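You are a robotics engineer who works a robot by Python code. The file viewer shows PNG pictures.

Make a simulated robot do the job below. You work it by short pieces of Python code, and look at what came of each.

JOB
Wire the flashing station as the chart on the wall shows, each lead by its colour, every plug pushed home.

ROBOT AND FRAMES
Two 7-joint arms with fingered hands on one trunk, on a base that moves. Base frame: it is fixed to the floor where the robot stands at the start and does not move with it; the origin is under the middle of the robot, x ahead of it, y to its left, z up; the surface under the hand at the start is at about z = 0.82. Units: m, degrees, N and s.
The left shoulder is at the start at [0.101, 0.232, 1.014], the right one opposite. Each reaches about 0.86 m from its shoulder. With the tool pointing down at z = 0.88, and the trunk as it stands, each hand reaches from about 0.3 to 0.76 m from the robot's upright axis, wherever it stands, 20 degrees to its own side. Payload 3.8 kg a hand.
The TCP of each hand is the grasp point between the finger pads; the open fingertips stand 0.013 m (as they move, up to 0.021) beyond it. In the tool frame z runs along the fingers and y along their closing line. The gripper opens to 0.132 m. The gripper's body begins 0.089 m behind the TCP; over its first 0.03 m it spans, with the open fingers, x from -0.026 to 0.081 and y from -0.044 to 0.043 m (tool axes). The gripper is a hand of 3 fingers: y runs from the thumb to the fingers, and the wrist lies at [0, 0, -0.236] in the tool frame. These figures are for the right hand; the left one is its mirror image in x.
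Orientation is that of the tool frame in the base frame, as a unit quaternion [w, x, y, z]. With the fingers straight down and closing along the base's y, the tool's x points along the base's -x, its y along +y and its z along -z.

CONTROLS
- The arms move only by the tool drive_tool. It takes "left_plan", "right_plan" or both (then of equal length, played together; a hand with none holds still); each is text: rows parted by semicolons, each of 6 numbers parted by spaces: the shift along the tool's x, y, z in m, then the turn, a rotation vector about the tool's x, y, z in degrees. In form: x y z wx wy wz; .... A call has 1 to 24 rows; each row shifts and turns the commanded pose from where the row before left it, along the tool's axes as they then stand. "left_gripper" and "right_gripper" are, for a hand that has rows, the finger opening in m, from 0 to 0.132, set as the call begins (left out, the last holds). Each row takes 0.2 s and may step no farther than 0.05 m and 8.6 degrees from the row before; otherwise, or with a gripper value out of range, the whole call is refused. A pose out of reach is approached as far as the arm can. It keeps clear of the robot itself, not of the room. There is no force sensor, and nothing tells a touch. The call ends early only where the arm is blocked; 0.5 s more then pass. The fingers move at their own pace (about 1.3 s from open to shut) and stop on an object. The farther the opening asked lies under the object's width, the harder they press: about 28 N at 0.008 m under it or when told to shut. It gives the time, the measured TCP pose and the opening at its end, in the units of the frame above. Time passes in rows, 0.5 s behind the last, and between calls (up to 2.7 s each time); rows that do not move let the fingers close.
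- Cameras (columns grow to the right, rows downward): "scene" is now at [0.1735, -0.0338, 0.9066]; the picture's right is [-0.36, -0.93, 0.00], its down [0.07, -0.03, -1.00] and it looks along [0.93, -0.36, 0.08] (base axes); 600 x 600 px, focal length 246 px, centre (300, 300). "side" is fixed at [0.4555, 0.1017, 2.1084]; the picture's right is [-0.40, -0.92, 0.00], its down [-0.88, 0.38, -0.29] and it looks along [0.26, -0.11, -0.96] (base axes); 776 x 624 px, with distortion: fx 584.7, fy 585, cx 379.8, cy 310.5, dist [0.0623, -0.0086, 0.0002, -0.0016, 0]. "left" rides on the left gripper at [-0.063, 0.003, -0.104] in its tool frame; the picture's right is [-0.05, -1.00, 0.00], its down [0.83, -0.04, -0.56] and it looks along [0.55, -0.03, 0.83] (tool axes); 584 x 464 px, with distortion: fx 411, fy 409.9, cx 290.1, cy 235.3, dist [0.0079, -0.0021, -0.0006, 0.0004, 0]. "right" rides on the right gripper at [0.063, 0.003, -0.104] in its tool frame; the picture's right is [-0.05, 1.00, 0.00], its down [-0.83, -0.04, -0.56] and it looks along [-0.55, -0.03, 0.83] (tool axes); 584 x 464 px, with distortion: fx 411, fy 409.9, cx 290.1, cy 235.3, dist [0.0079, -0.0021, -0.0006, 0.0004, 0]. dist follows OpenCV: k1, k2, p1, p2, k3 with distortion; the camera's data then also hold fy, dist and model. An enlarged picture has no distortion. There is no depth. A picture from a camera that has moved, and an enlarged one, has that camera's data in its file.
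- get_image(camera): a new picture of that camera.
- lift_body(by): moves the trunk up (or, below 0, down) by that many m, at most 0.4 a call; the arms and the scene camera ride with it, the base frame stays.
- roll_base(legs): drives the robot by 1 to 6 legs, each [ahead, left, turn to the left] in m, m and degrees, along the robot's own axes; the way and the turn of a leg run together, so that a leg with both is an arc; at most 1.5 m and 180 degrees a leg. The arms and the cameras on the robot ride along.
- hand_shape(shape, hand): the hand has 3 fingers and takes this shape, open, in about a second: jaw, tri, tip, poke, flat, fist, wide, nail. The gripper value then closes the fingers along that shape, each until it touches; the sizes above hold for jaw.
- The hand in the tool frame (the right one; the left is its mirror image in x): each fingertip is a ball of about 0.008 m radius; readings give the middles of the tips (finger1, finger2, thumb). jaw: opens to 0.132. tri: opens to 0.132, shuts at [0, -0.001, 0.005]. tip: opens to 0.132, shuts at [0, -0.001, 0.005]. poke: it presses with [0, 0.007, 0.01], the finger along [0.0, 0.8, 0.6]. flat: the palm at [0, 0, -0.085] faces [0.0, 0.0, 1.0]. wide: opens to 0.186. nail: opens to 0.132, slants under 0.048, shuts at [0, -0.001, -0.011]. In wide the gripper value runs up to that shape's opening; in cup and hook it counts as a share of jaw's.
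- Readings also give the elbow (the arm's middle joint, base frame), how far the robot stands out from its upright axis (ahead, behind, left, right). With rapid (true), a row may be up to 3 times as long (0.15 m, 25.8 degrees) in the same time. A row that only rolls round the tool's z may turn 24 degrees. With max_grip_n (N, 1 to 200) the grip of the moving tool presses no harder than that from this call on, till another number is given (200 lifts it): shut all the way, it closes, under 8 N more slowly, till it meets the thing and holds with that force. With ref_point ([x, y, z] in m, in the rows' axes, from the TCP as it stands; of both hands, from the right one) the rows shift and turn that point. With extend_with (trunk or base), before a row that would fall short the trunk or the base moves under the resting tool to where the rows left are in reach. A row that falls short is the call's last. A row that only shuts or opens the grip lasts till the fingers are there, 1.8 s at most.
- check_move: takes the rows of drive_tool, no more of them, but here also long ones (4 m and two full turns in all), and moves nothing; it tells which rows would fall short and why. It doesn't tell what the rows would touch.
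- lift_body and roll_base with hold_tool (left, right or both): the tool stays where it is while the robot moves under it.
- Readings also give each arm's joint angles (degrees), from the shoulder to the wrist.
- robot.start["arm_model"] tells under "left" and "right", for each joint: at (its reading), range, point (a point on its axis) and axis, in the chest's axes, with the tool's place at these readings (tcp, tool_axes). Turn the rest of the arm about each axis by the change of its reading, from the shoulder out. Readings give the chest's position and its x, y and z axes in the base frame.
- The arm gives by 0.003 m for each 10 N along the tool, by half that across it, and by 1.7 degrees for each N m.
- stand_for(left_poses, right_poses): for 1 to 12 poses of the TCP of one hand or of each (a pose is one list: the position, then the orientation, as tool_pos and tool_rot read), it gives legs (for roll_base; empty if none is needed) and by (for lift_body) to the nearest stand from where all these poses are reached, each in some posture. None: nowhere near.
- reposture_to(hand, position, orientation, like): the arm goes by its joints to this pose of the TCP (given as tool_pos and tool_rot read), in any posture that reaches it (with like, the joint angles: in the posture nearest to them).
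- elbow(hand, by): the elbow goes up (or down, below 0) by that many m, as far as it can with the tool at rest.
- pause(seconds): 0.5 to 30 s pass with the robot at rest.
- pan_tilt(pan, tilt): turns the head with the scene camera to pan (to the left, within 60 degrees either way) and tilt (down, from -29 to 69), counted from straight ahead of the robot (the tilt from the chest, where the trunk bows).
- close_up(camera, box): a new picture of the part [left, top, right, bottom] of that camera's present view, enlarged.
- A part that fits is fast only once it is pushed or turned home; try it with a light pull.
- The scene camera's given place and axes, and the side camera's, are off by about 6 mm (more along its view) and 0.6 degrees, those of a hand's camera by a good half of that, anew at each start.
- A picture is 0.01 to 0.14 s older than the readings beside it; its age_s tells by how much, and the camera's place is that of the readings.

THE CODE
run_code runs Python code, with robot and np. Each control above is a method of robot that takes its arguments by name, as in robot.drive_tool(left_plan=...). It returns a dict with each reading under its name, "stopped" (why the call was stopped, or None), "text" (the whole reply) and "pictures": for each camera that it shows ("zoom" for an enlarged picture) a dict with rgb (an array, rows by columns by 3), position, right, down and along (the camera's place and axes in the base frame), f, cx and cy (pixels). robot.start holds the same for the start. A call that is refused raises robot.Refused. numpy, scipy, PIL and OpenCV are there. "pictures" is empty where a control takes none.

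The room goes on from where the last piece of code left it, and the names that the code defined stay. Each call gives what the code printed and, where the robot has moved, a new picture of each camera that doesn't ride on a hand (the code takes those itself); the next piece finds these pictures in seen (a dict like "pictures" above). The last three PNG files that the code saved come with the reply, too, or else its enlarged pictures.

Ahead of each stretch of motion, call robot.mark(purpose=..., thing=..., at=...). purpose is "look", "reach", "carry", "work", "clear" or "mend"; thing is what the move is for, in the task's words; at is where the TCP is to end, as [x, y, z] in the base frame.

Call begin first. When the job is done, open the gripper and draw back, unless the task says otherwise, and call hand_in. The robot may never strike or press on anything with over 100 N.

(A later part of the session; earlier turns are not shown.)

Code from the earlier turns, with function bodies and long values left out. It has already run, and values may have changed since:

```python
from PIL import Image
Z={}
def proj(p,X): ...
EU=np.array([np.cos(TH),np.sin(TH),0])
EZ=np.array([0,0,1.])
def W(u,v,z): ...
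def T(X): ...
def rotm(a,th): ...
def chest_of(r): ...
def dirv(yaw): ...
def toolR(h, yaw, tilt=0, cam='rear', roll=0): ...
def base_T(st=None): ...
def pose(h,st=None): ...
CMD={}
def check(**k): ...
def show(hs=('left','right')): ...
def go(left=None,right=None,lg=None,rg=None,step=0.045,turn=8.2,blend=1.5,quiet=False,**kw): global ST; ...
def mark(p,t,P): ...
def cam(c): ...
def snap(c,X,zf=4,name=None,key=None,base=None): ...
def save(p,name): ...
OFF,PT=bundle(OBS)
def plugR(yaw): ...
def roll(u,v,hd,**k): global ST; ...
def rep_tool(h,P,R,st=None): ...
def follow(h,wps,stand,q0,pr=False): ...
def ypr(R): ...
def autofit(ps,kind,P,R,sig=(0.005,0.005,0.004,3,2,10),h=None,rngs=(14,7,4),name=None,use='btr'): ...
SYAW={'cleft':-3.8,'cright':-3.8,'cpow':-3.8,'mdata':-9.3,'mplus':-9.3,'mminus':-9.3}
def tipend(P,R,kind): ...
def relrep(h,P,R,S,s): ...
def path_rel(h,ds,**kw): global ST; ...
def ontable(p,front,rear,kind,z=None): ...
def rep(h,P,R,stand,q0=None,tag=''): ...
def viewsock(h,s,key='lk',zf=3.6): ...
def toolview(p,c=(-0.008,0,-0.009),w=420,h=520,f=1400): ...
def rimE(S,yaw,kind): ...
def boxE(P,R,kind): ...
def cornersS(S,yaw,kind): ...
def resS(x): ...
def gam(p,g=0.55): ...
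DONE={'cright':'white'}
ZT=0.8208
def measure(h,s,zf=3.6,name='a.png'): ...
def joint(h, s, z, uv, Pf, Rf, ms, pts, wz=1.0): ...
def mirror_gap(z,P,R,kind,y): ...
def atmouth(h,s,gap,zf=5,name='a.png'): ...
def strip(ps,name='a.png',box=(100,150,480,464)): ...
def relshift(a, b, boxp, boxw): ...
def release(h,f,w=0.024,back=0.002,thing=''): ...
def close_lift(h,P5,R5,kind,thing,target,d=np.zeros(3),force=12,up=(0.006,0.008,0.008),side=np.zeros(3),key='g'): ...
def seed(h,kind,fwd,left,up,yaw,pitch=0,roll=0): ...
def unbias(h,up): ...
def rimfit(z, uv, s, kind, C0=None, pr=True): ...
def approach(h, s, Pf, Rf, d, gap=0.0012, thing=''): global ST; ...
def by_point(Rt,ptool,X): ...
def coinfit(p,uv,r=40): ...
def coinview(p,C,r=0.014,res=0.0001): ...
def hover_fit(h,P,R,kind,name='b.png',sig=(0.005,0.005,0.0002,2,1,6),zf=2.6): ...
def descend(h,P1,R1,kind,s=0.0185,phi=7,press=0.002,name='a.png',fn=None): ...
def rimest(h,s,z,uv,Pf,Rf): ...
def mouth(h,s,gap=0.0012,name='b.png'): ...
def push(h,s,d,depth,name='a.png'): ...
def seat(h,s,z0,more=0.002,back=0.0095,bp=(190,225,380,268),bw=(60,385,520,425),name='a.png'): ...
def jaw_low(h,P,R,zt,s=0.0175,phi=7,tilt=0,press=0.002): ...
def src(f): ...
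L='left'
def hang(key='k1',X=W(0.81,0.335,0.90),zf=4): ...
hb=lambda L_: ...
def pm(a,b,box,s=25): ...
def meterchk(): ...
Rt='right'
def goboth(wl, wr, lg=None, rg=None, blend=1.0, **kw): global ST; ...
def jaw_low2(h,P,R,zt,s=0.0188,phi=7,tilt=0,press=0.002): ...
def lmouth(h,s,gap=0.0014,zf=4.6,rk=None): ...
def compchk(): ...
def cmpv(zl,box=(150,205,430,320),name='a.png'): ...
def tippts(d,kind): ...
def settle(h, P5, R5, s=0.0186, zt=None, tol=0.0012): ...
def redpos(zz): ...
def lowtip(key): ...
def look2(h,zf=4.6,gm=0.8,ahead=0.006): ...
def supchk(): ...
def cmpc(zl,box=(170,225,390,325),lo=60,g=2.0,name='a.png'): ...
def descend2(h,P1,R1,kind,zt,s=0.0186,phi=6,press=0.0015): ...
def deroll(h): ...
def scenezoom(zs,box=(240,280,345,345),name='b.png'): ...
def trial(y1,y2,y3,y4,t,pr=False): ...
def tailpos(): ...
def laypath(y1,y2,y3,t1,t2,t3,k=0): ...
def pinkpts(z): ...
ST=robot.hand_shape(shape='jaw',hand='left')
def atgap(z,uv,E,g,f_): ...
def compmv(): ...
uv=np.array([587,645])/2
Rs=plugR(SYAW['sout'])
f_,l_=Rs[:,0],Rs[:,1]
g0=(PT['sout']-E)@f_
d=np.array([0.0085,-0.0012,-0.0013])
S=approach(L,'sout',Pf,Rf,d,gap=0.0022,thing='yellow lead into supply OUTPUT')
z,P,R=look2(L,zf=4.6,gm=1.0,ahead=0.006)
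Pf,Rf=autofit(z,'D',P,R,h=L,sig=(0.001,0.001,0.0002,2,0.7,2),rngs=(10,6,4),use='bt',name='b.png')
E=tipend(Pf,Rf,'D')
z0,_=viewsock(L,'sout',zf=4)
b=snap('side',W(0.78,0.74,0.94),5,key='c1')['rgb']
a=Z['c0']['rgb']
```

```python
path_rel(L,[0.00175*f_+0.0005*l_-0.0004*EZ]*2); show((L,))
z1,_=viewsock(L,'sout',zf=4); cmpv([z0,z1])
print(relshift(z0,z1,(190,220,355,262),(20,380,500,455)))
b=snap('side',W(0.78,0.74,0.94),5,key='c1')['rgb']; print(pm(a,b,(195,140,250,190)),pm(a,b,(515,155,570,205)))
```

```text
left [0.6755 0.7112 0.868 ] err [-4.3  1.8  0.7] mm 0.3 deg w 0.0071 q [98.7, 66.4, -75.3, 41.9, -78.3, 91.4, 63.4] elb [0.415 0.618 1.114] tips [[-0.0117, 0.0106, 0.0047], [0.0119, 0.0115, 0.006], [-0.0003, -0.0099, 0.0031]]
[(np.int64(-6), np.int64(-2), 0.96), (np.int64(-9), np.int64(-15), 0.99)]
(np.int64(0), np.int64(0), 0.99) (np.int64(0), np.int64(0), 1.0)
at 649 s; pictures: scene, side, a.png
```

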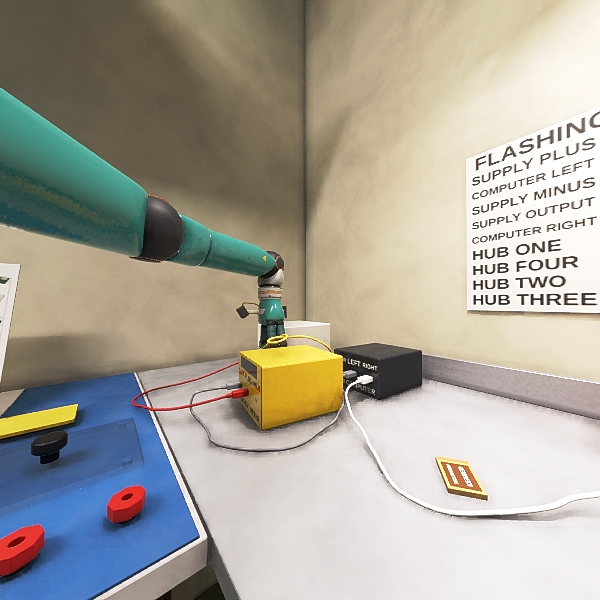

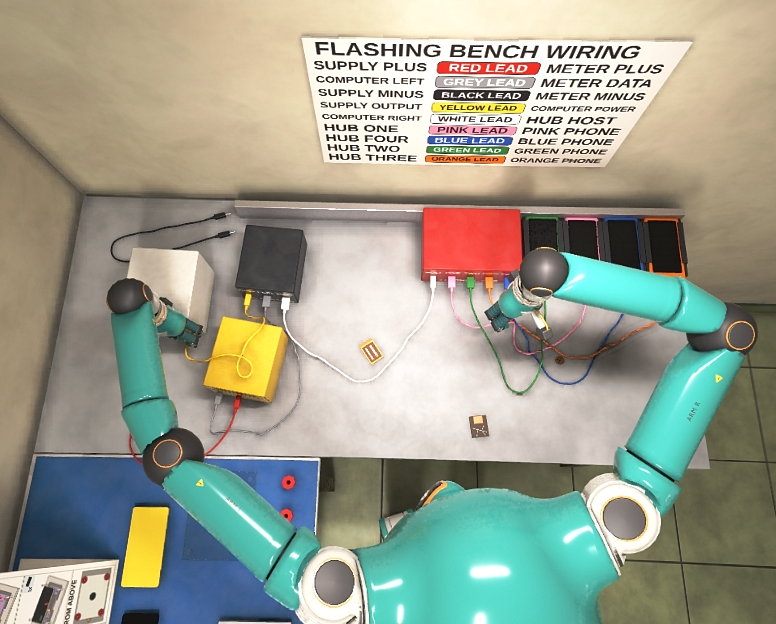

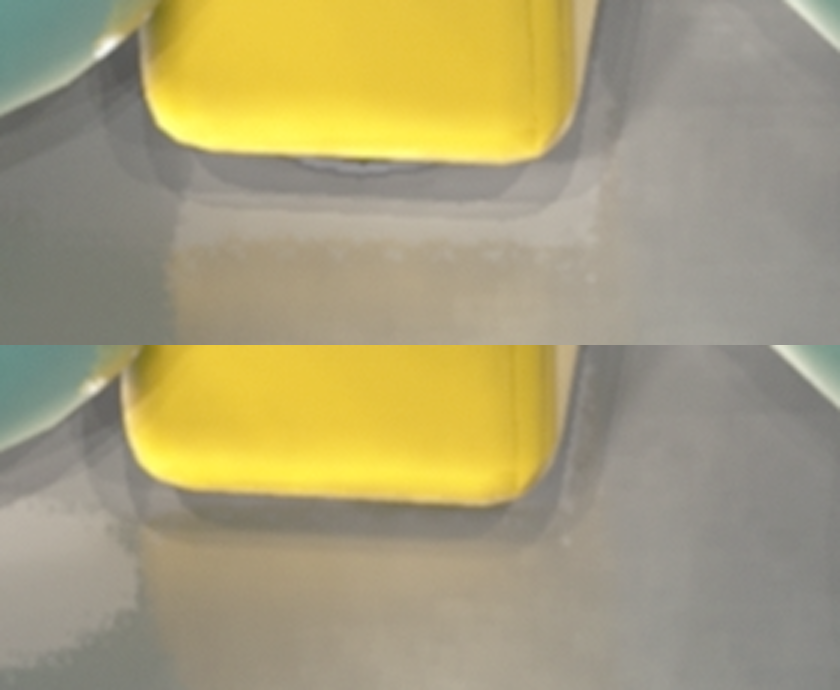

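```python
path_rel(L,[0.002*f_+0.0003*l_]); show((L,))
z2,_=viewsock(L,'sout',zf=4)
b=snap('side',W(0.78,0.74,0.94),5,key='c1')['rgb']; print(pm(a,b,(195,140,250,190)),pm(a,b,(515,155,570,205)))
mark('work','light pull on yellow lead in supply OUTPUT',CMD[L][0]-0.012*f_)
path_rel(L,[-0.0060*f_-0.0007*l_+0.0004*EZ]*2); show((L,))
z3,_=viewsock(L,'sout',zf=4); cmpv([z1,z2,z3],box=(150,215,430,300))
for zz in (z2,z3): print(relshift(z1,zz,(185,220,350,262),(20,365,500,440)))
b=snap('side',W(0.78,0.74,0.94),5,key='c1')['rgb']; print(pm(a,b,(195,140,250,190)),pm(a,b,(515,155,570,205)))
```

```text
left [0.6758 0.7116 0.8679] err [-6.   1.9  0.6] mm 0.5 deg w 0.0071 q [98.7, 66.1, -75.3, 41.2, -78.4, 91.6, 63.0] elb [0.418 0.62  1.114] tips [[-0.0117, 0.0106, 0.0047], [0.0119, 0.0115, 0.006], [-0.0003, -0.0099, 0.0031]]
(np.int64(0), np.int64(0), 0.99) (np.int64(0), np.int64(0), 1.0)
left [0.674  0.7099 0.8682] err [4.3 1.2 0.1] mm 0.5 deg w 0.0066 q [98.0, 68.7, -74.9, 46.2, -77.9, 90.3, 65.5] elb [0.406 0.627 1.119] tips [[-0.0117, 0.0106, 0.0047], [0.0119, 0.0115, 0.006], [-0.0003, -0.0099, 0.0031]]
[(np.int64(-5), np.int64(-1), 0.99), (np.int64(-5), np.int64(-1), 1.0)]
[(np.int64(7), np.int64(11), 0.91), (np.int64(14), np.int64(19), 0.97)]
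(np.int64(0), np.int64(0), 0.99) (np.int64(0), np.int64(0), 1.0)
at 650 s; pictures: scene, side, a.png
```

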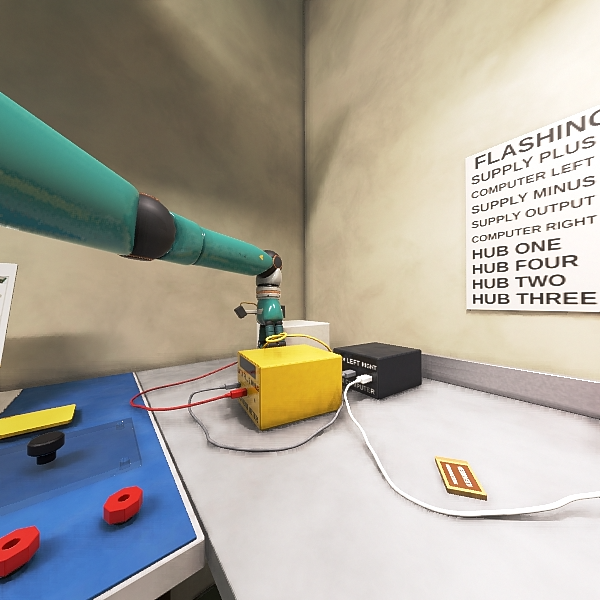

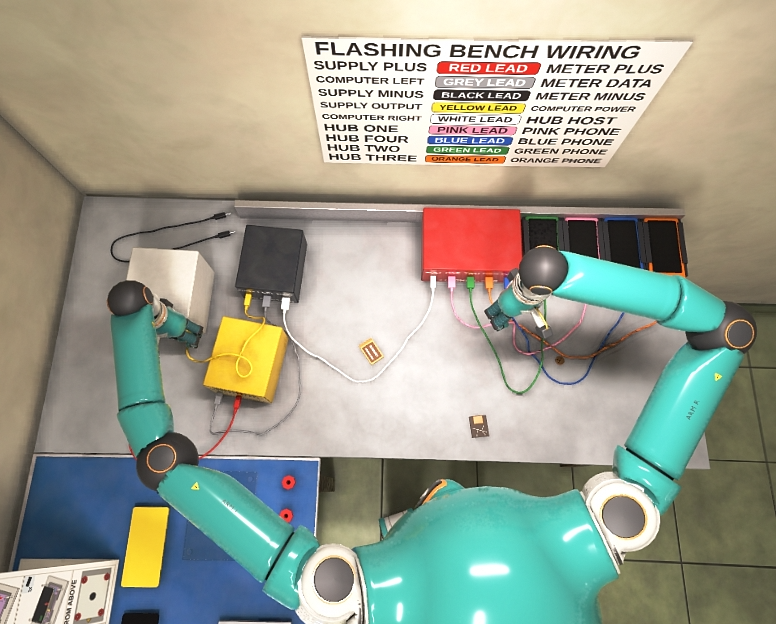

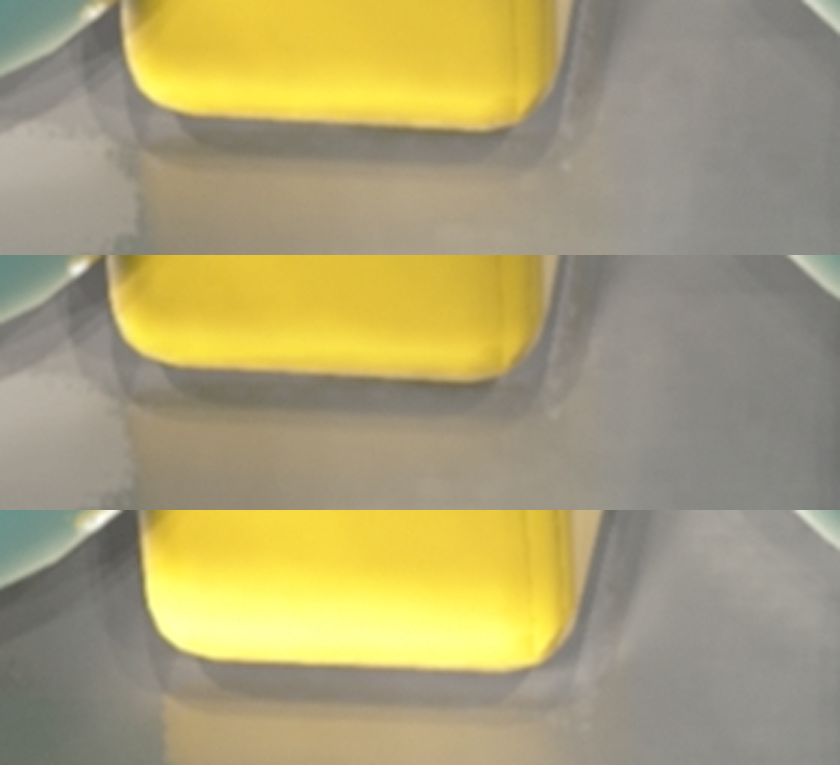

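```python
path_rel(L,[-0.0016*f_]); show((L,))
z4,_=viewsock(L,'sout',zf=4); cmpv([z2,z3,z4],box=(150,215,430,310))
print(relshift(z3,z4,(190,230,355,273),(34,384,514,459)))
b=snap('side',W(0.78,0.74,0.94),5,key='c1')['rgb']; print(pm(a,b,(195,140,250,190)),pm(a,b,(515,155,570,205)))
save(np.hstack([gam(z2,0.9)['rgb'],gam(z4,0.9)['rgb']]),'b.png')
```

```text
left [0.6736 0.7099 0.8681] err [5.4 1.2 0. ] mm 0.6 deg w 0.0068 q [97.9, 68.9, -74.9, 46.5, -77.9, 90.2, 65.6] elb [0.405 0.63  1.121] tips [[-0.012, 0.0103, 0.0042], [0.0119, 0.0115, 0.006], [-0.0003, -0.0099, 0.0031]]
[(np.int64(4), np.int64(1), 0.99), (np.int64(5), np.int64(1), 0.99)]
(np.int64(0), np.int64(0), 0.99) (np.int64(0), np.int64(0), 1.0)
at 651 s; pictures: scene, side, a.png, b.png
```

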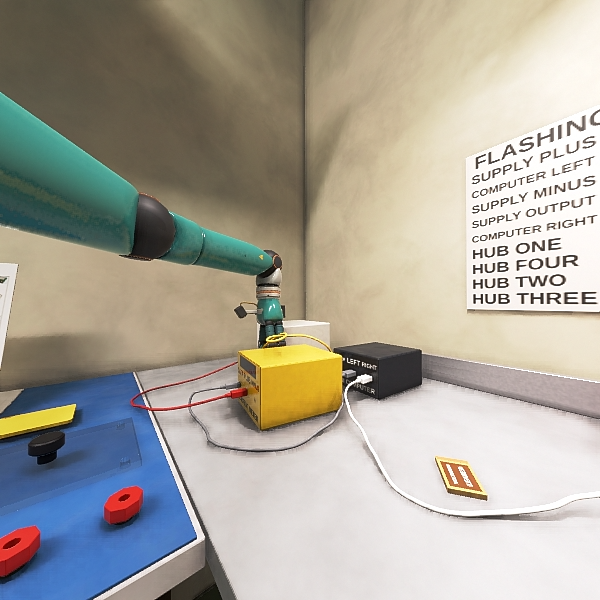

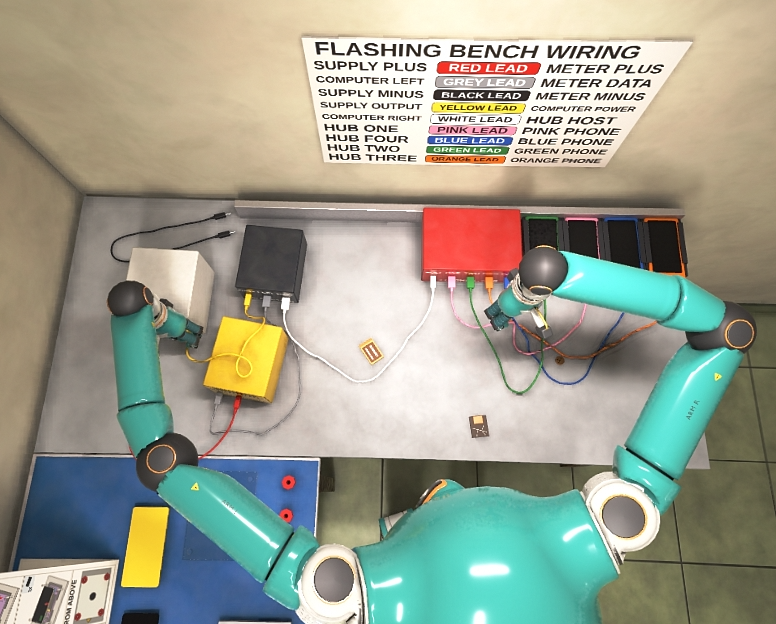

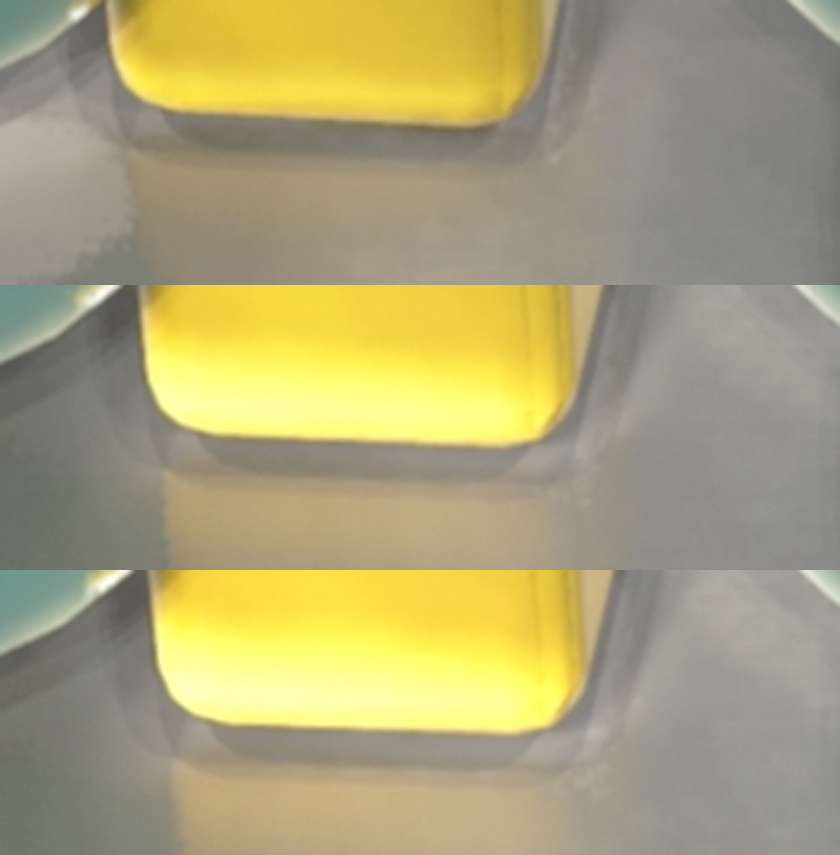

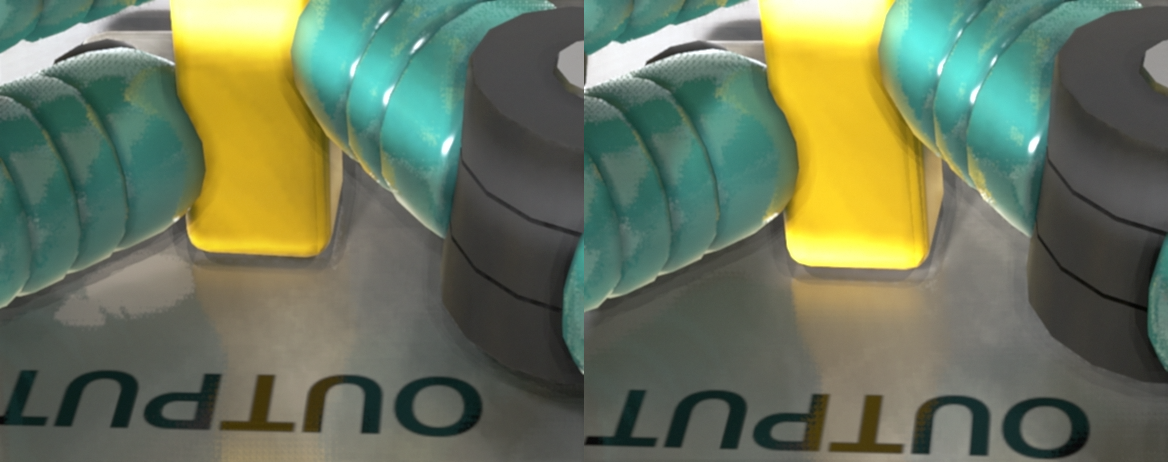

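```python
DONE['sout']='yellow'
zp=snap('side',W(0.93,0.72,0.825),5,key='p1'); save(gam(zp,0.7),'a.png')
print(ST['text'])
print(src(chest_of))
```

```text
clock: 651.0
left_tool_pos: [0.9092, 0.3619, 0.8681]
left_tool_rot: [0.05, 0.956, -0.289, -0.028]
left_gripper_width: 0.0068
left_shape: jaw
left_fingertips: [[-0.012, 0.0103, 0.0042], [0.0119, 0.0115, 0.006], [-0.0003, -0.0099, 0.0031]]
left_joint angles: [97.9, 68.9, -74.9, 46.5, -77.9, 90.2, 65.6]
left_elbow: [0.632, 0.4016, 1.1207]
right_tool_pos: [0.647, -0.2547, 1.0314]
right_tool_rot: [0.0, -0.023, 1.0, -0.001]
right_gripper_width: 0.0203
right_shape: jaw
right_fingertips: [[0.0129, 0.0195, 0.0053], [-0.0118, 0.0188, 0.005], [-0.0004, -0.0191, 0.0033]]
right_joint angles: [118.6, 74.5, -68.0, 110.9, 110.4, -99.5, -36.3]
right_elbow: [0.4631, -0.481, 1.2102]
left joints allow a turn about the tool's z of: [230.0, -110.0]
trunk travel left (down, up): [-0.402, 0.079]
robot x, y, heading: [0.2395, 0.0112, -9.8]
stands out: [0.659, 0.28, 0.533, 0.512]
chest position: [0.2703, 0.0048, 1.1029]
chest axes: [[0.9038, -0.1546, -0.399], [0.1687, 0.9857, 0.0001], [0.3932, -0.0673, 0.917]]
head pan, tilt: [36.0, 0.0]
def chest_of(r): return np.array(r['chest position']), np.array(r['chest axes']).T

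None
at 651 s; pictures: a.png
```

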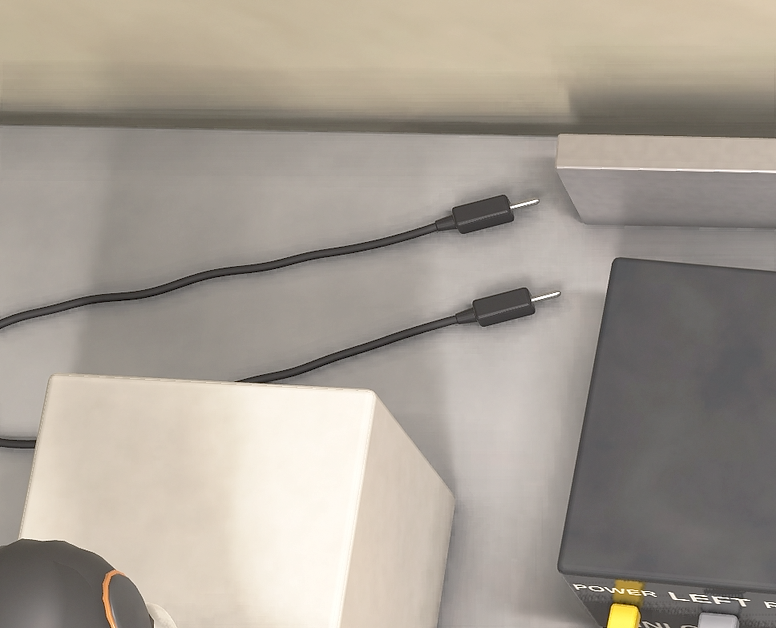

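```python
PB1,RB1=ontable(zp,(531,299),(475,313),'B'); PB2,RB2=ontable(zp,(510,207),(455,221),'B')
PB1=PB1+0.003*EU; PB2=PB2+0.003*EU
print(T(PB1).round(4),ypr(RB1).round(1),T(PB2).round(4),ypr(RB2).round(1))
Pg,Rg=jaw_low2(L,PB1,RB1,ZT,s=0.0190,phi=6,press=0.0008); print(T(Pg))
from scipy.spatial.transform import Rotation as Rot
def pl(P,R): q=Rot.from_matrix(R).as_quat(); return [float(x) for x in np.r_[P,q[3],q[:3]]]
r=robot.stand_for(left_poses=[pl(Pg,Rg),pl(Pg+0.12*EZ,Rg)]); print(r['text'])
for stn in [(0.30,0.12,-25),(0.30,0.13,-20),(0.32,0.12,-25),(0.30,0.14,-25),(0.33,0.11,-25),(0.34,0.12,-20)]:
    rep(L,Pg,Rg,stn,[100,80,-78,30,-78,90,0],'B1'); rep(L,Pg+0.12*EZ,Rg,stn,[100,80,-78,30,-78,90,0],'B1 up')
print({k:v for k,v in robot.start.items() if k in ('stands out','chest position','chest axes','robot x, y, heading','trunk travel left (down, up)')})
```

```text
[0.9395 0.6501 0.8263] [-73.2   0.    0. ] [0.9865 0.6646 0.8263] [-72.8   0.    0. ]
[0.9332 0.6681 0.8334]
legs: None
by: None
B1 left [  0.3    0.12 -25.  ] [ 73. 102. -90.  47. -50.  71.  -9.] err 0.0 mm 0.0 deg margin 44 j6
B1 up left [  0.3    0.12 -25.  ] [ 91. 107. -85.  43. -65.  89.  -7.] err 0.0 mm 0.0 deg margin 26 j6
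B1 left [  0.3    0.13 -20.  ] [ 78.  97. -83.  47. -61.  74.  -3.] err 0.0 mm 0.0 deg margin 41 j6
B1 up left [  0.3    0.13 -20.  ] [ 94. 100. -80.  44. -72.  91.  -3.] err 0.0 mm 0.0 deg margin 24 j6
B1 left [  0.32   0.12 -25.  ] [ 77. 107. -96.  55. -49.  67.  -7.] err 0.0 mm 0.0 deg margin 40 j2
B1 up left [  0.32   0.12 -25.  ] [ 93. 113. -89.  52. -65.  87.  -4.] err 0.0 mm 0.0 deg margin 28 j6
B1 left [  0.3    0.14 -25.  ] [ 77. 104. -92.  53. -53.  69.  -4.] err 0.0 mm 0.0 deg margin 43 j2
B1 up left [  0.3    0.14 -25.  ] [ 92. 109. -86.  51. -67.  88.  -2.] err 0.0 mm 0.0 deg margin 27 j6
B1 left [  0.33   0.11 -25.  ] [ 77. 108. -99.  56. -47.  66.  -9.] err 0.0 mm 0.0 deg margin 39 j2
B1 up left [  0.33   0.11 -25.  ] [ 93. 114. -90.  53. -64.  86.  -5.] err 0.0 mm 0.0 deg margin 29 j6
B1 left [  0.34   0.12 -20.  ] [ 80. 105. -92.  60. -57.  68.  -2.] err 0.0 mm 0.0 deg margin 42 j2
B1 up left [  0.34   0.12 -20.  ] [ 94. 110. -84.  58. -68.  87.   0.] err 0.0 mm 0.0 deg margin 28 j6
{'trunk travel left (down, up)': [-0.3, 0.182], 'robot x, y, heading': [0.0005, 0.0015, 0.1], 'stands out': [0.572, 0.289, 0.408, 0.561], 'chest position': [0.0543, 0.0012, 1.0015], 'chest axes': [[0.8433, 0.0, -0.5375], [0.0, 1.0, 0.0], [0.5375, 0.0, 0.8433]]}
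at 651 s; pictures: scene, side
```

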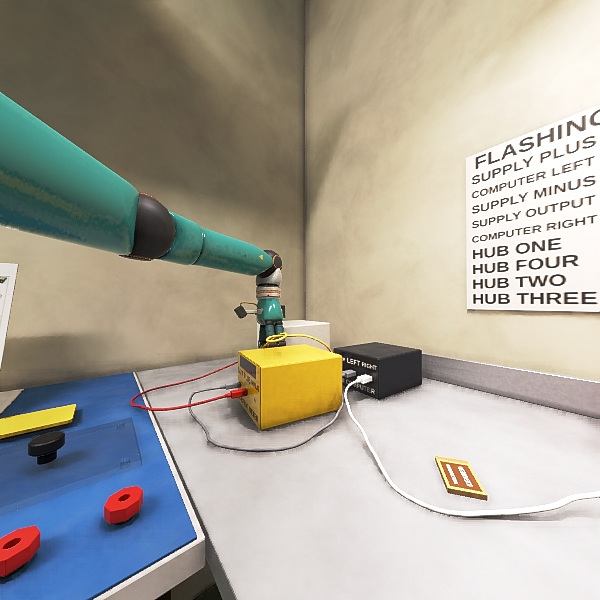

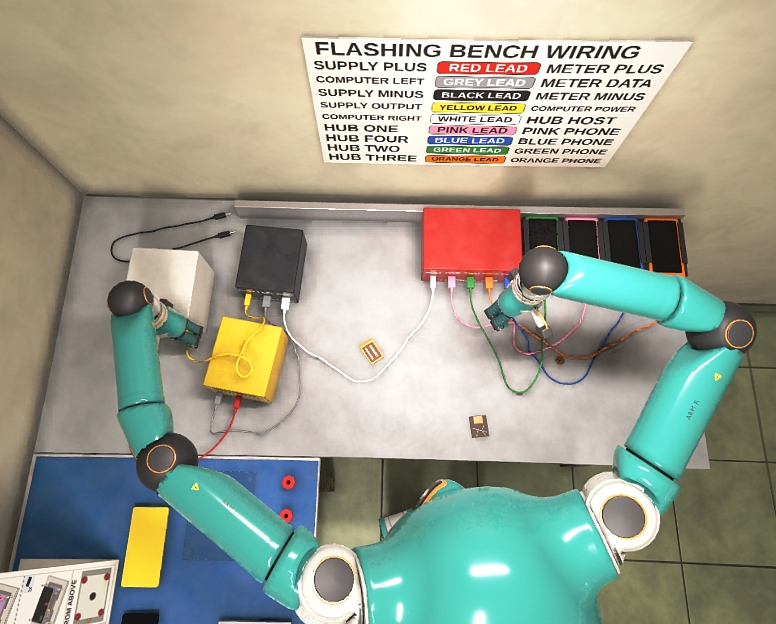

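```python
stA=(0.30,0.12,-17)
Ph=W(0.675,0.68,1.03); Rh=toolR(L,-30,8)
q=rep(L,Ph,Rh,tuple(base_T()),ST['left_joint angles'],'hold now'); q=rep(L,Ph,Rh,stA,q,'hold A')
o=follow(L,[(Ph,Rh),(W(0.84,0.65,1.02),toolR(L,-60,0)),(Pg+0.13*EZ,Rg),(Pg,Rg)],stA,q)
upB=[(Pg,Rg),(W(0.93,0.675,0.97),toolR(L,-70,5)),(W(0.92,0.69,1.10),toolR(L,-20,28)),(W(0.92,0.70,1.25),toolR(L,20,58)),(W(0.92,0.70,1.42),toolR(L,32,84)),(W(0.90,0.68,1.54),toolR(L,32,88))]
o2=follow(L,upB,stA,o[-1,:7],pr=True)
stD=(0.235,0.115,12)
for Pq,Rq in [(W(0.70,0.56,1.54),toolR(L,25,88)),(W(0.72,0.50,1.54),toolR(L,20,88))]:
    o3=follow(L,[upB[-1],(Pq,Rq)],stA,o2[-1,:7]); rep(L,Pq,Rq,stD,o3[-1,:7],'hold D')
rep(L,PT['sminus']-0.012*EU+0.008*EZ,toolR(L,-9),stD,[98,68,-75,46,-78,90,65],'sminus')
rep(L,W(0.53,0.35,0.834),toolR(L,-90),stD,[98,65,-73,135,-92,85,60],'B2')
rep(L,W(0.525,0.555,0.869),toolR(L,-18),stD,[121,115,-110,122,-78,73,89],'mminus')
rep(Rt,W(0.62,0.55,0.935),toolR(Rt,65,55),stD,[111,4,-73,80,38,-53,-32],'steady')
```

```text
hold now left [ 0.21  0.11 15.  ] [116.  80. -78.  63. -75.  95.  55.] err 0.0 mm 0.0 deg margin 20 j6
hold A left [  0.3    0.12 -17.  ] [137. 146. -90.  95. -83. 114.  56.] err 2.9 mm 2.7 deg margin 1 j2
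[  0.3    0.12 -17.  ] N 11 worst 2.9 2.7 at 0 qmin [ 90.  91. -99.  39. -83.  74.  -7.] qmax [137. 146. -88.  96. -56. 114.  56.]
[  0.3    0.12 -17.  ] N 24 worst 0.0 0.0 at 6 qmin [  90.   91.  -99.   30. -149.   72.   -7.] qmax [146. 127. -47.  86. -56.  94. 122.]
[[  90.   91.  -99.   41.  -56.   74.   -7.    0.    0.]
 [ 102.   94.  -97.   35.  -61.   88.   -3.    0.    0.]
 [ 113.   99.  -94.   34.  -63.   93.   13.    0.    0.]
 [ 120.  109.  -89.   45.  -67.   90.   39.    0.    0.]
 [ 124.  119.  -81.   62.  -76.   82.   67.    0.    0.]
 [ 124.  126.  -73.   78.  -91.   73.   96.    0.    0.]
 [ 124.  125.  -63.   86. -112.   72.  117.    0.    0.]
 [ 129.  114.  -52.   81. -135.   75.  119.    0.    0.]
 [ 146.   97.  -47.   66. -149.   82.  103.    0.    0.]]
[  0.3    0.12 -17.  ] N 7 worst 3.8 5.3 at 7 qmin [ 146.   97.  -52.   66. -149.   82.  103.] qmax [ 169.  103.  -42.  104. -136.  114.  110.]
hold D left [ 0.24  0.12 12.  ] [ 147.   78.  -53.   86. -129.   88.  129.] err 0.0 mm 0.0 deg margin 23 j1
[  0.3    0.12 -17.  ] N 8 worst 3.5 4.8 at 8 qmin [ 146.   97.  -55.   66. -149.   82.  103.] qmax [ 169.  100.  -44.  106. -131.  114.  118.]
hold D left [ 0.24  0.12 12.  ] [ 150.   73.  -56.   87. -127.   87.  133.] err 0.0 mm 0.0 deg margin 20 j1
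sminus left [ 0.24  0.12 12.  ] [ 95.  79. -75.  55. -80.  85.  67.] err 0.0 mm 0.0 deg margin 30 j6
B2 left [ 0.24  0.12 12.  ] [ 81.  68. -58. 139. -98.  93.  76.] err 0.0 mm 0.0 deg margin 5 j4
mminus left [ 0.24  0.12 12.  ] [ 133.  106. -121.  127.  -84.   71.  102.] err 0.0 mm 0.0 deg margin 17 j4
steady right [ 0.24  0.12 12.  ] [110.   4. -74.  82.  37. -57. -29.] err 0.0 mm 0.0 deg margin 27 j2
at 651 s; pictures: none, as the robot has not moved
```

```python
Ph=W(0.75,0.585,1.01); Rh=toolR(L,-45,0)
q=rep(L,Ph,Rh,tuple(base_T()),ST['left_joint angles'],'hold now'); q=rep(L,Ph,Rh,stA,q,'hold A')
o=follow(L,[(Ph,Rh),(W(0.88,0.64,1.0),toolR(L,-70,0)),(Pg+0.12*EZ,Rg),(Pg,Rg)],stA,q)
for Pq,Rq in [(W(0.80,0.56,1.53),toolR(L,15,88)),(W(0.78,0.52,1.53),toolR(L,5,88)),(W(0.80,0.50,1.53),toolR(L,0,90))]:
    upB=[(Pg,Rg),(W(0.93,0.675,0.97),toolR(L,-70,5)),(W(0.92,0.69,1.10),toolR(L,-25,28)),(W(0.92,0.70,1.25),toolR(L,12,58)),(W(0.92,0.69,1.42),toolR(L,22,84)),(W(0.89,0.65,1.53),toolR(L,22,90)),(Pq,Rq)]
    o3=follow(L,upB,stA,o[-1,:7]); print(o3[-1,:7].round()); rep(L,Pq,Rq,stD,o3[-1,:7],'hold D')
```

```text
hold now left [ 0.21  0.11 15.  ] [124.  60. -92.  51. -72.  95.  47.] err 0.0 mm 0.0 deg margin 20 j6
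hold A left [  0.3    0.12 -17.  ] [110. 133. -82. 104. -72.  96.  59.] err 0.0 mm 0.0 deg margin 14 j2
[  0.3    0.12 -17.  ] N 10 worst 0.0 0.0 at 6 qmin [ 85.  91. -90.  40. -75.  76.  -6.] qmax [110. 133. -82. 104. -60.  96.  59.]
[  0.3    0.12 -17.  ] N 26 worst 0.0 0.0 at 22 qmin [  85.   91.  -90.   29. -135.   63.   -6.] qmax [142. 128. -30.  92. -60. 102. 114.]
[ 142.  102.  -31.   92. -131.  102.  109.]
hold D left [ 0.24  0.12 12.  ] [ 134.   67.  -37.   71. -133.   75.  116.] err 0.0 mm 0.0 deg margin 31 j5
[  0.3    0.12 -17.  ] N 27 worst 0.0 0.0 at 22 qmin [  85.   91.  -90.   29. -134.   63.   -6.] qmax [146. 128. -29.  94. -60. 103. 114.]
[ 146.  102.  -31.   94. -121.  103.  110.]
hold D left [ 0.24  0.12 12.  ] [ 134.   70.  -36.   76. -122.   74.  115.] err 0.0 mm 0.0 deg margin 36 j1
[  0.3    0.12 -17.  ] N 27 worst 0.0 0.0 at 22 qmin [  85.   91.  -90.   29. -133.   63.   -6.] qmax [138. 128. -27.  95. -60.  96. 114.]
[ 138.  104.  -27.   95. -116.   95.  112.]
hold D left [ 0.24  0.12 12.  ] [ 132.   68.  -34.   74. -120.   69.  112.] err 0.0 mm 0.0 deg margin 38 j1
at 651 s; pictures: none, as the robot has not moved
```

```python
path_rel(L,[0.003*f_]*2)
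Pc,Rc=release(L,f_,w=0.019,back=-0.002,thing='yellow lead in supply OUTPUT')
wl=[(Pc+0.05*EZ-0.004*f_,Rc,0.02),(Pc+0.14*EZ-0.008*f_,Rc,0.035),(Ph,Rh)]
r=check(left=wl)
if 'every row' in r['text']:
    go(left=wl,blend=0.8)
    mark('reach','black lead, first plug',Pg)
    roll(*stA,hold_tool='left'); show()
    zg=snap('side',W(0.66,0.68,0.86),4.5,key='g5'); save(gam(zg,1.0),'a.png')
```

```text
N 12 every row is in reach
left fingertips at the last pose, as now bent (base frame): [[0.907, 0.223, 1.005], [0.915, 0.201, 1.005], [0.947, 0.225, 1.006]]
rows 11 clock 655.4
left [0.7517 0.5853 1.0105] err [1.7 0.3 0.5] mm 0.2 deg w 0.0207 q [117.9, 58.2, -76.6, 48.8, -82.5, 101.2, 47.6] elb [0.46  0.569 1.187] tips [[-0.0114, 0.0179, 0.0048], [0.0117, 0.0186, 0.0045], [0.0002, -0.0191, 0.0038]]
base [  0.295   0.123 -16.5  ] None
left [0.7453 0.5888 1.01  ]  w 0.0207 q [104.4, 133.0, -78.8, 104.1, -69.7, 93.8, 58.2] elb [0.448 0.628 1.216] tips [[-0.0114, 0.0179, 0.0048], [0.0117, 0.0186, 0.0045], [0.0002, -0.0191, 0.0038]]
right [ 0.6691 -0.1925  1.0307]  w 0.0203 q [118.8, 74.5, -67.9, 110.9, 110.5, -99.7, -36.3] elb [ 0.457 -0.394  1.205] tips [[0.0129, 0.0195, 0.0053], [-0.0118, 0.0188, 0.005], [-0.0004, -0.0191, 0.0033]]
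at 660 s; pictures: scene, side, a.png
```

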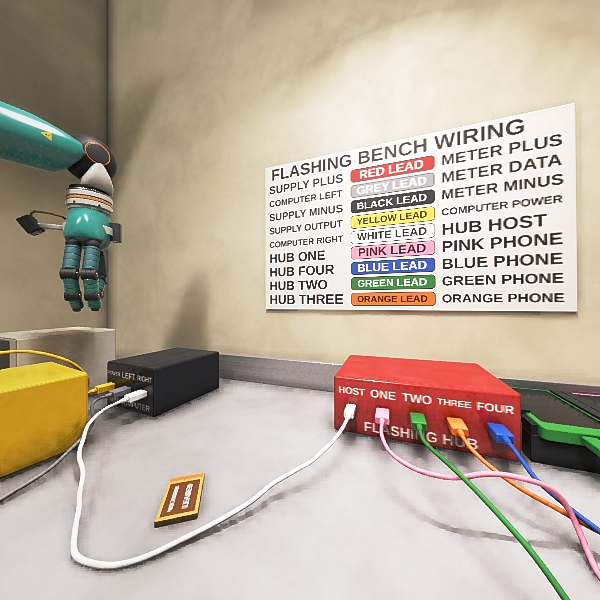

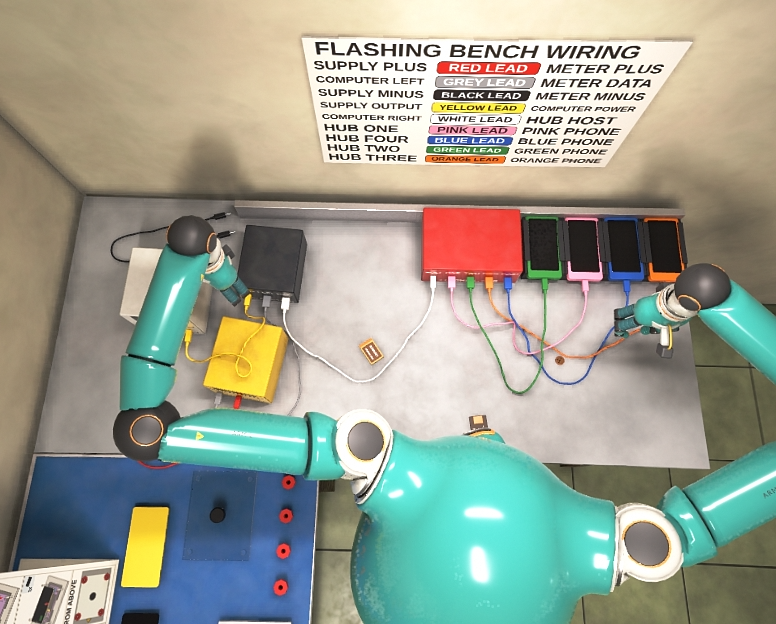

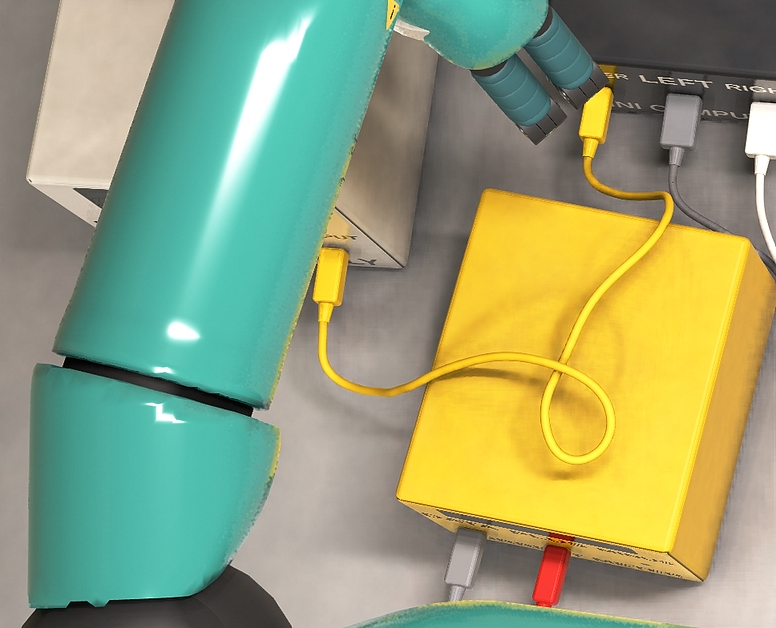

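```python
st=tuple(base_T())
wl=[(W(0.89,0.645,1.0),toolR(L,-72,0)),(Pg+0.11*EZ,Rg,0.03),(Pg+0.035*EZ,Rg,0.022)]
r=check(left=wl+[(Pg,Rg)])
if 'every row' in r['text']:
    go(left=wl,blend=0.8)
    P1,R1=hover_fit(L,PB1,RB1,'B')
    save(gam(Z['hv'],0.5),'a.png')
```

```text
N 12 every row is in reach
left fingertips at the last pose, as now bent (base frame): [[1.112, 0.231, 0.829], [1.106, 0.208, 0.829], [1.145, 0.211, 0.83]]
rows 11 clock 663.1
left [0.9327 0.6662 0.8695] err [-0.6 -1.8  1.1] mm 0.5 deg w 0.0207 q [85.0, 91.6, -79.3, 41.0, -68.7, 82.0, -3.7] elb [0.651 0.561 1.137] tips [[-0.0114, 0.0179, 0.0048], [0.0117, 0.0186, 0.0045], [0.0002, -0.0191, 0.0038]]
auto dx [0.05 4.21 0.03] [-1.7 -0.2  0.1] sd [0.22 0.08 0.2 ] [0.9 0.9 0.3] n 85 in 71
[0.9435 0.6513 0.8263] [-73.2  -0.2  -1.7]
at 663 s; pictures: scene, side, b.png, a.png
```

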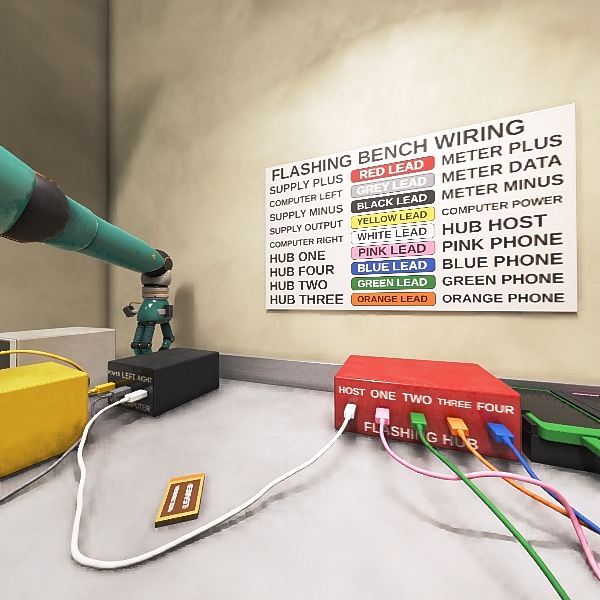

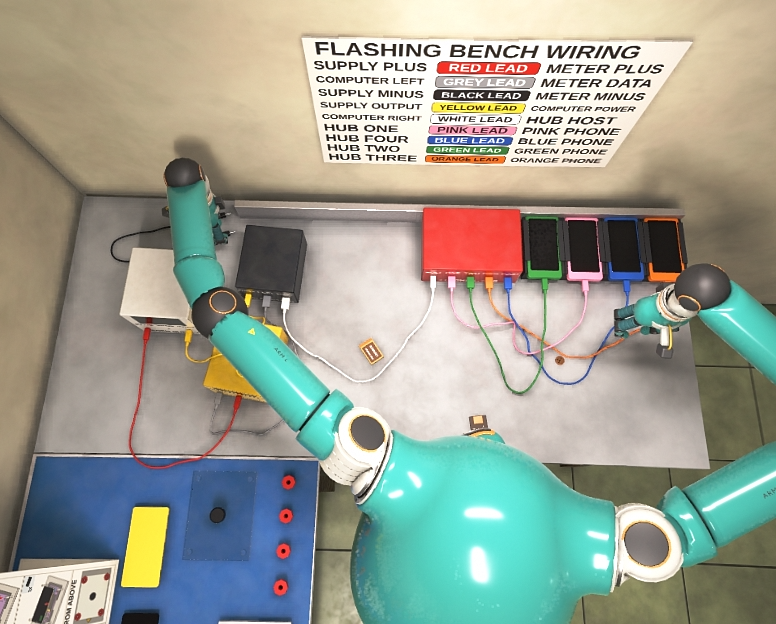

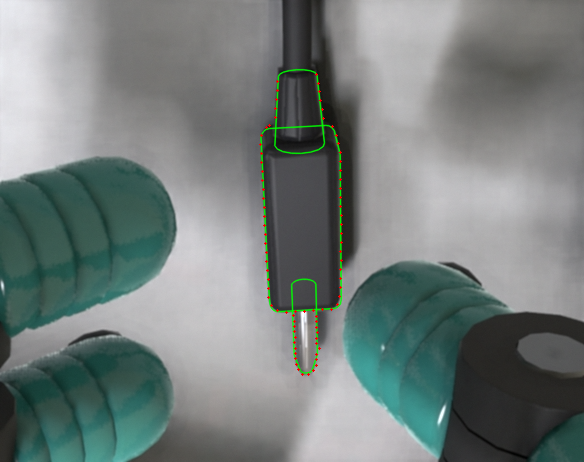

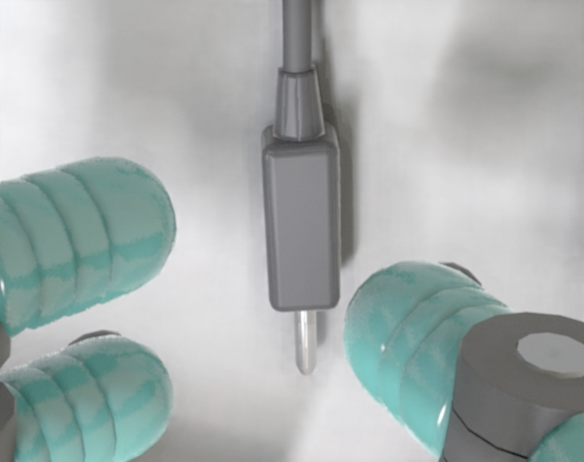

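```python
P5,R5=descend2(L,P1,R1,'B',ZT,s=0.0187,phi=6,press=0.0008)
f=dirv(ypr(R5)[0]); Pm,Rm=pose(L); fw=(P5-Pm)@f; print(fw)
if 0.0182<fw<0.0201:
    r=close_lift(L,P5,R5,'B','black lead to supply MINUS',PT['sminus']-0.03*EU,force=16,key='g')
```

```text
rows 5 clock 664.6
left [0.9383 0.671  0.835 ] err [0.3 0.3 2.7] mm 0.2 deg w 0.0207 q [81.3, 86.8, -78.8, 34.0, -66.4, 79.7, -8.0] elb [0.666 0.556 1.113] tips [[-0.0122, 0.0171, 0.0047], [0.0117, 0.0186, 0.0045], [0.0002, -0.0191, 0.0038]]
auto dx [-0.51  0.16  0.27] [ 0.5 -0.8 -0.1] sd [0.34 0.09 0.41] [1.1 1.1 0.2] n 91 in 78
in hand: front face fwd/left/up mm [19.82  1.66 -8.52] yaw/pitch(down+)/roll [ 6.1 -0.7 -1.2]
0.0199313396115423
left [0.9368 0.6714 0.854 ] err [-1.1  0.6 -0.3] mm 0.2 deg w 0.006 q [85.6, 88.6, -83.3, 35.5, -65.2, 80.7, -7.5] elb [0.664 0.557 1.124] tips [[-0.0123, 0.0105, 0.0049], [0.0124, 0.0103, 0.0052], [0.0006, -0.0109, 0.0039]]
auto dx [-0.03  0.36  1.5 ] [ 6.3 -2.8  1.6] sd [0.7  0.07 0.9 ] [1.9 1.3 0.2] n 61 in 41
in hand: front face fwd/left/up mm [19.73  2.05 -7.03] yaw/pitch(down+)/roll [ 7.7 -3.6  5.1]
at 667 s; pictures: scene, side, a.png
```

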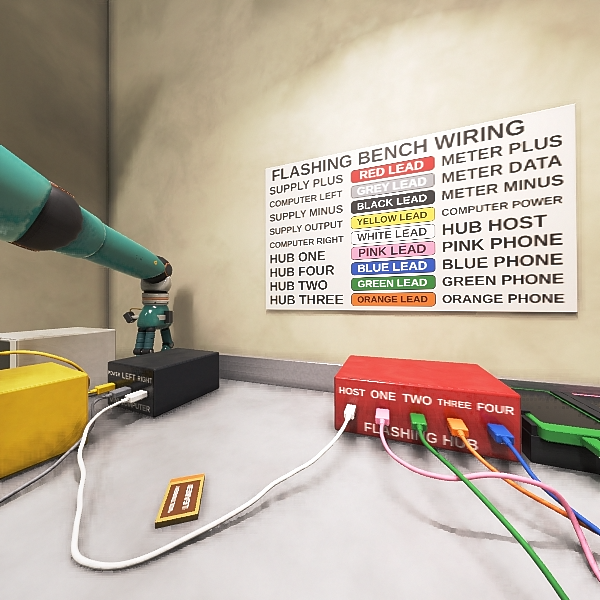

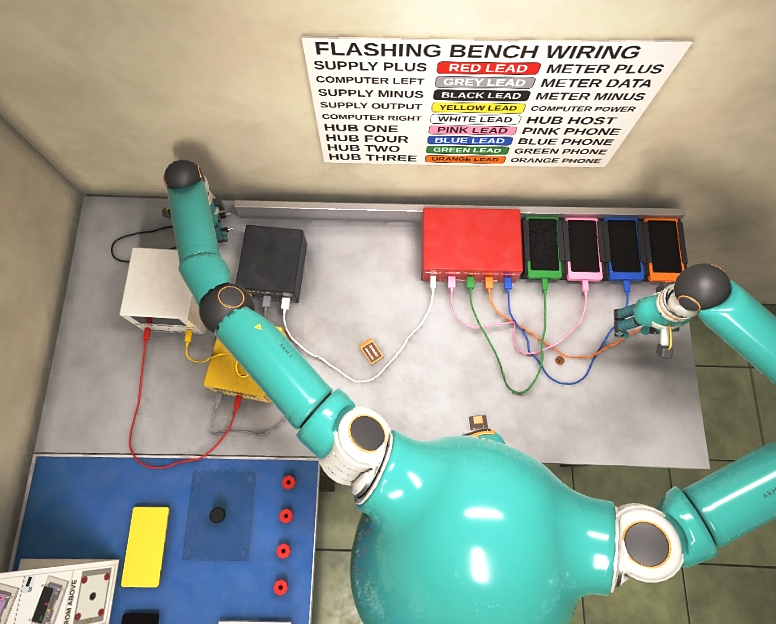

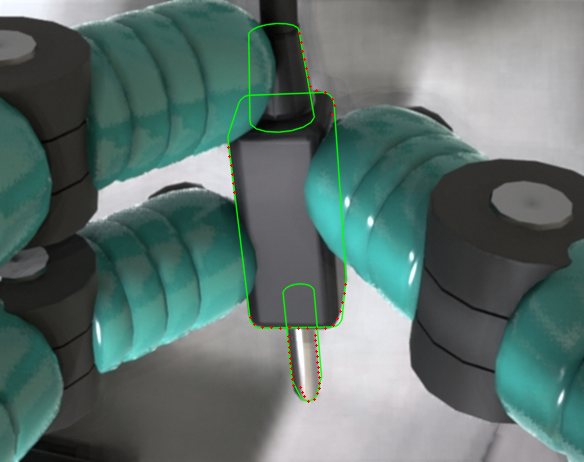

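```python
show()
print(base_T())
p=cam('side'); Image.fromarray(p['rgb']).save('a.png')
z=snap('side',W(0.78,0.68,0.85),2.6,key='pre_b'); Image.fromarray(z['rgb']).save('b.png')
p=cam('scene'); Image.fromarray(p['rgb']).save('c.png')
```

```text
left [0.9368 0.6714 0.854 ] err [-1.1  0.6 -0.3] mm 0.2 deg w 0.006 q [85.6, 88.6, -83.3, 35.5, -65.2, 80.7, -7.5] elb [0.664 0.557 1.124] tips [[-0.0123, 0.0105, 0.0049], [0.0124, 0.0103, 0.0052], [0.0006, -0.0109, 0.0039]]
right [ 0.6687 -0.1924  1.0308]  w 0.0203 q [118.6, 74.5, -68.0, 110.9, 110.5, -99.6, -36.3] elb [ 0.457 -0.394  1.205] tips [[0.0129, 0.0195, 0.0053], [-0.0118, 0.0188, 0.005], [-0.0004, -0.0191, 0.0033]]
[  0.2952   0.1228 -16.5   ]
at 667 s; pictures: a.png, b.png, c.png
```

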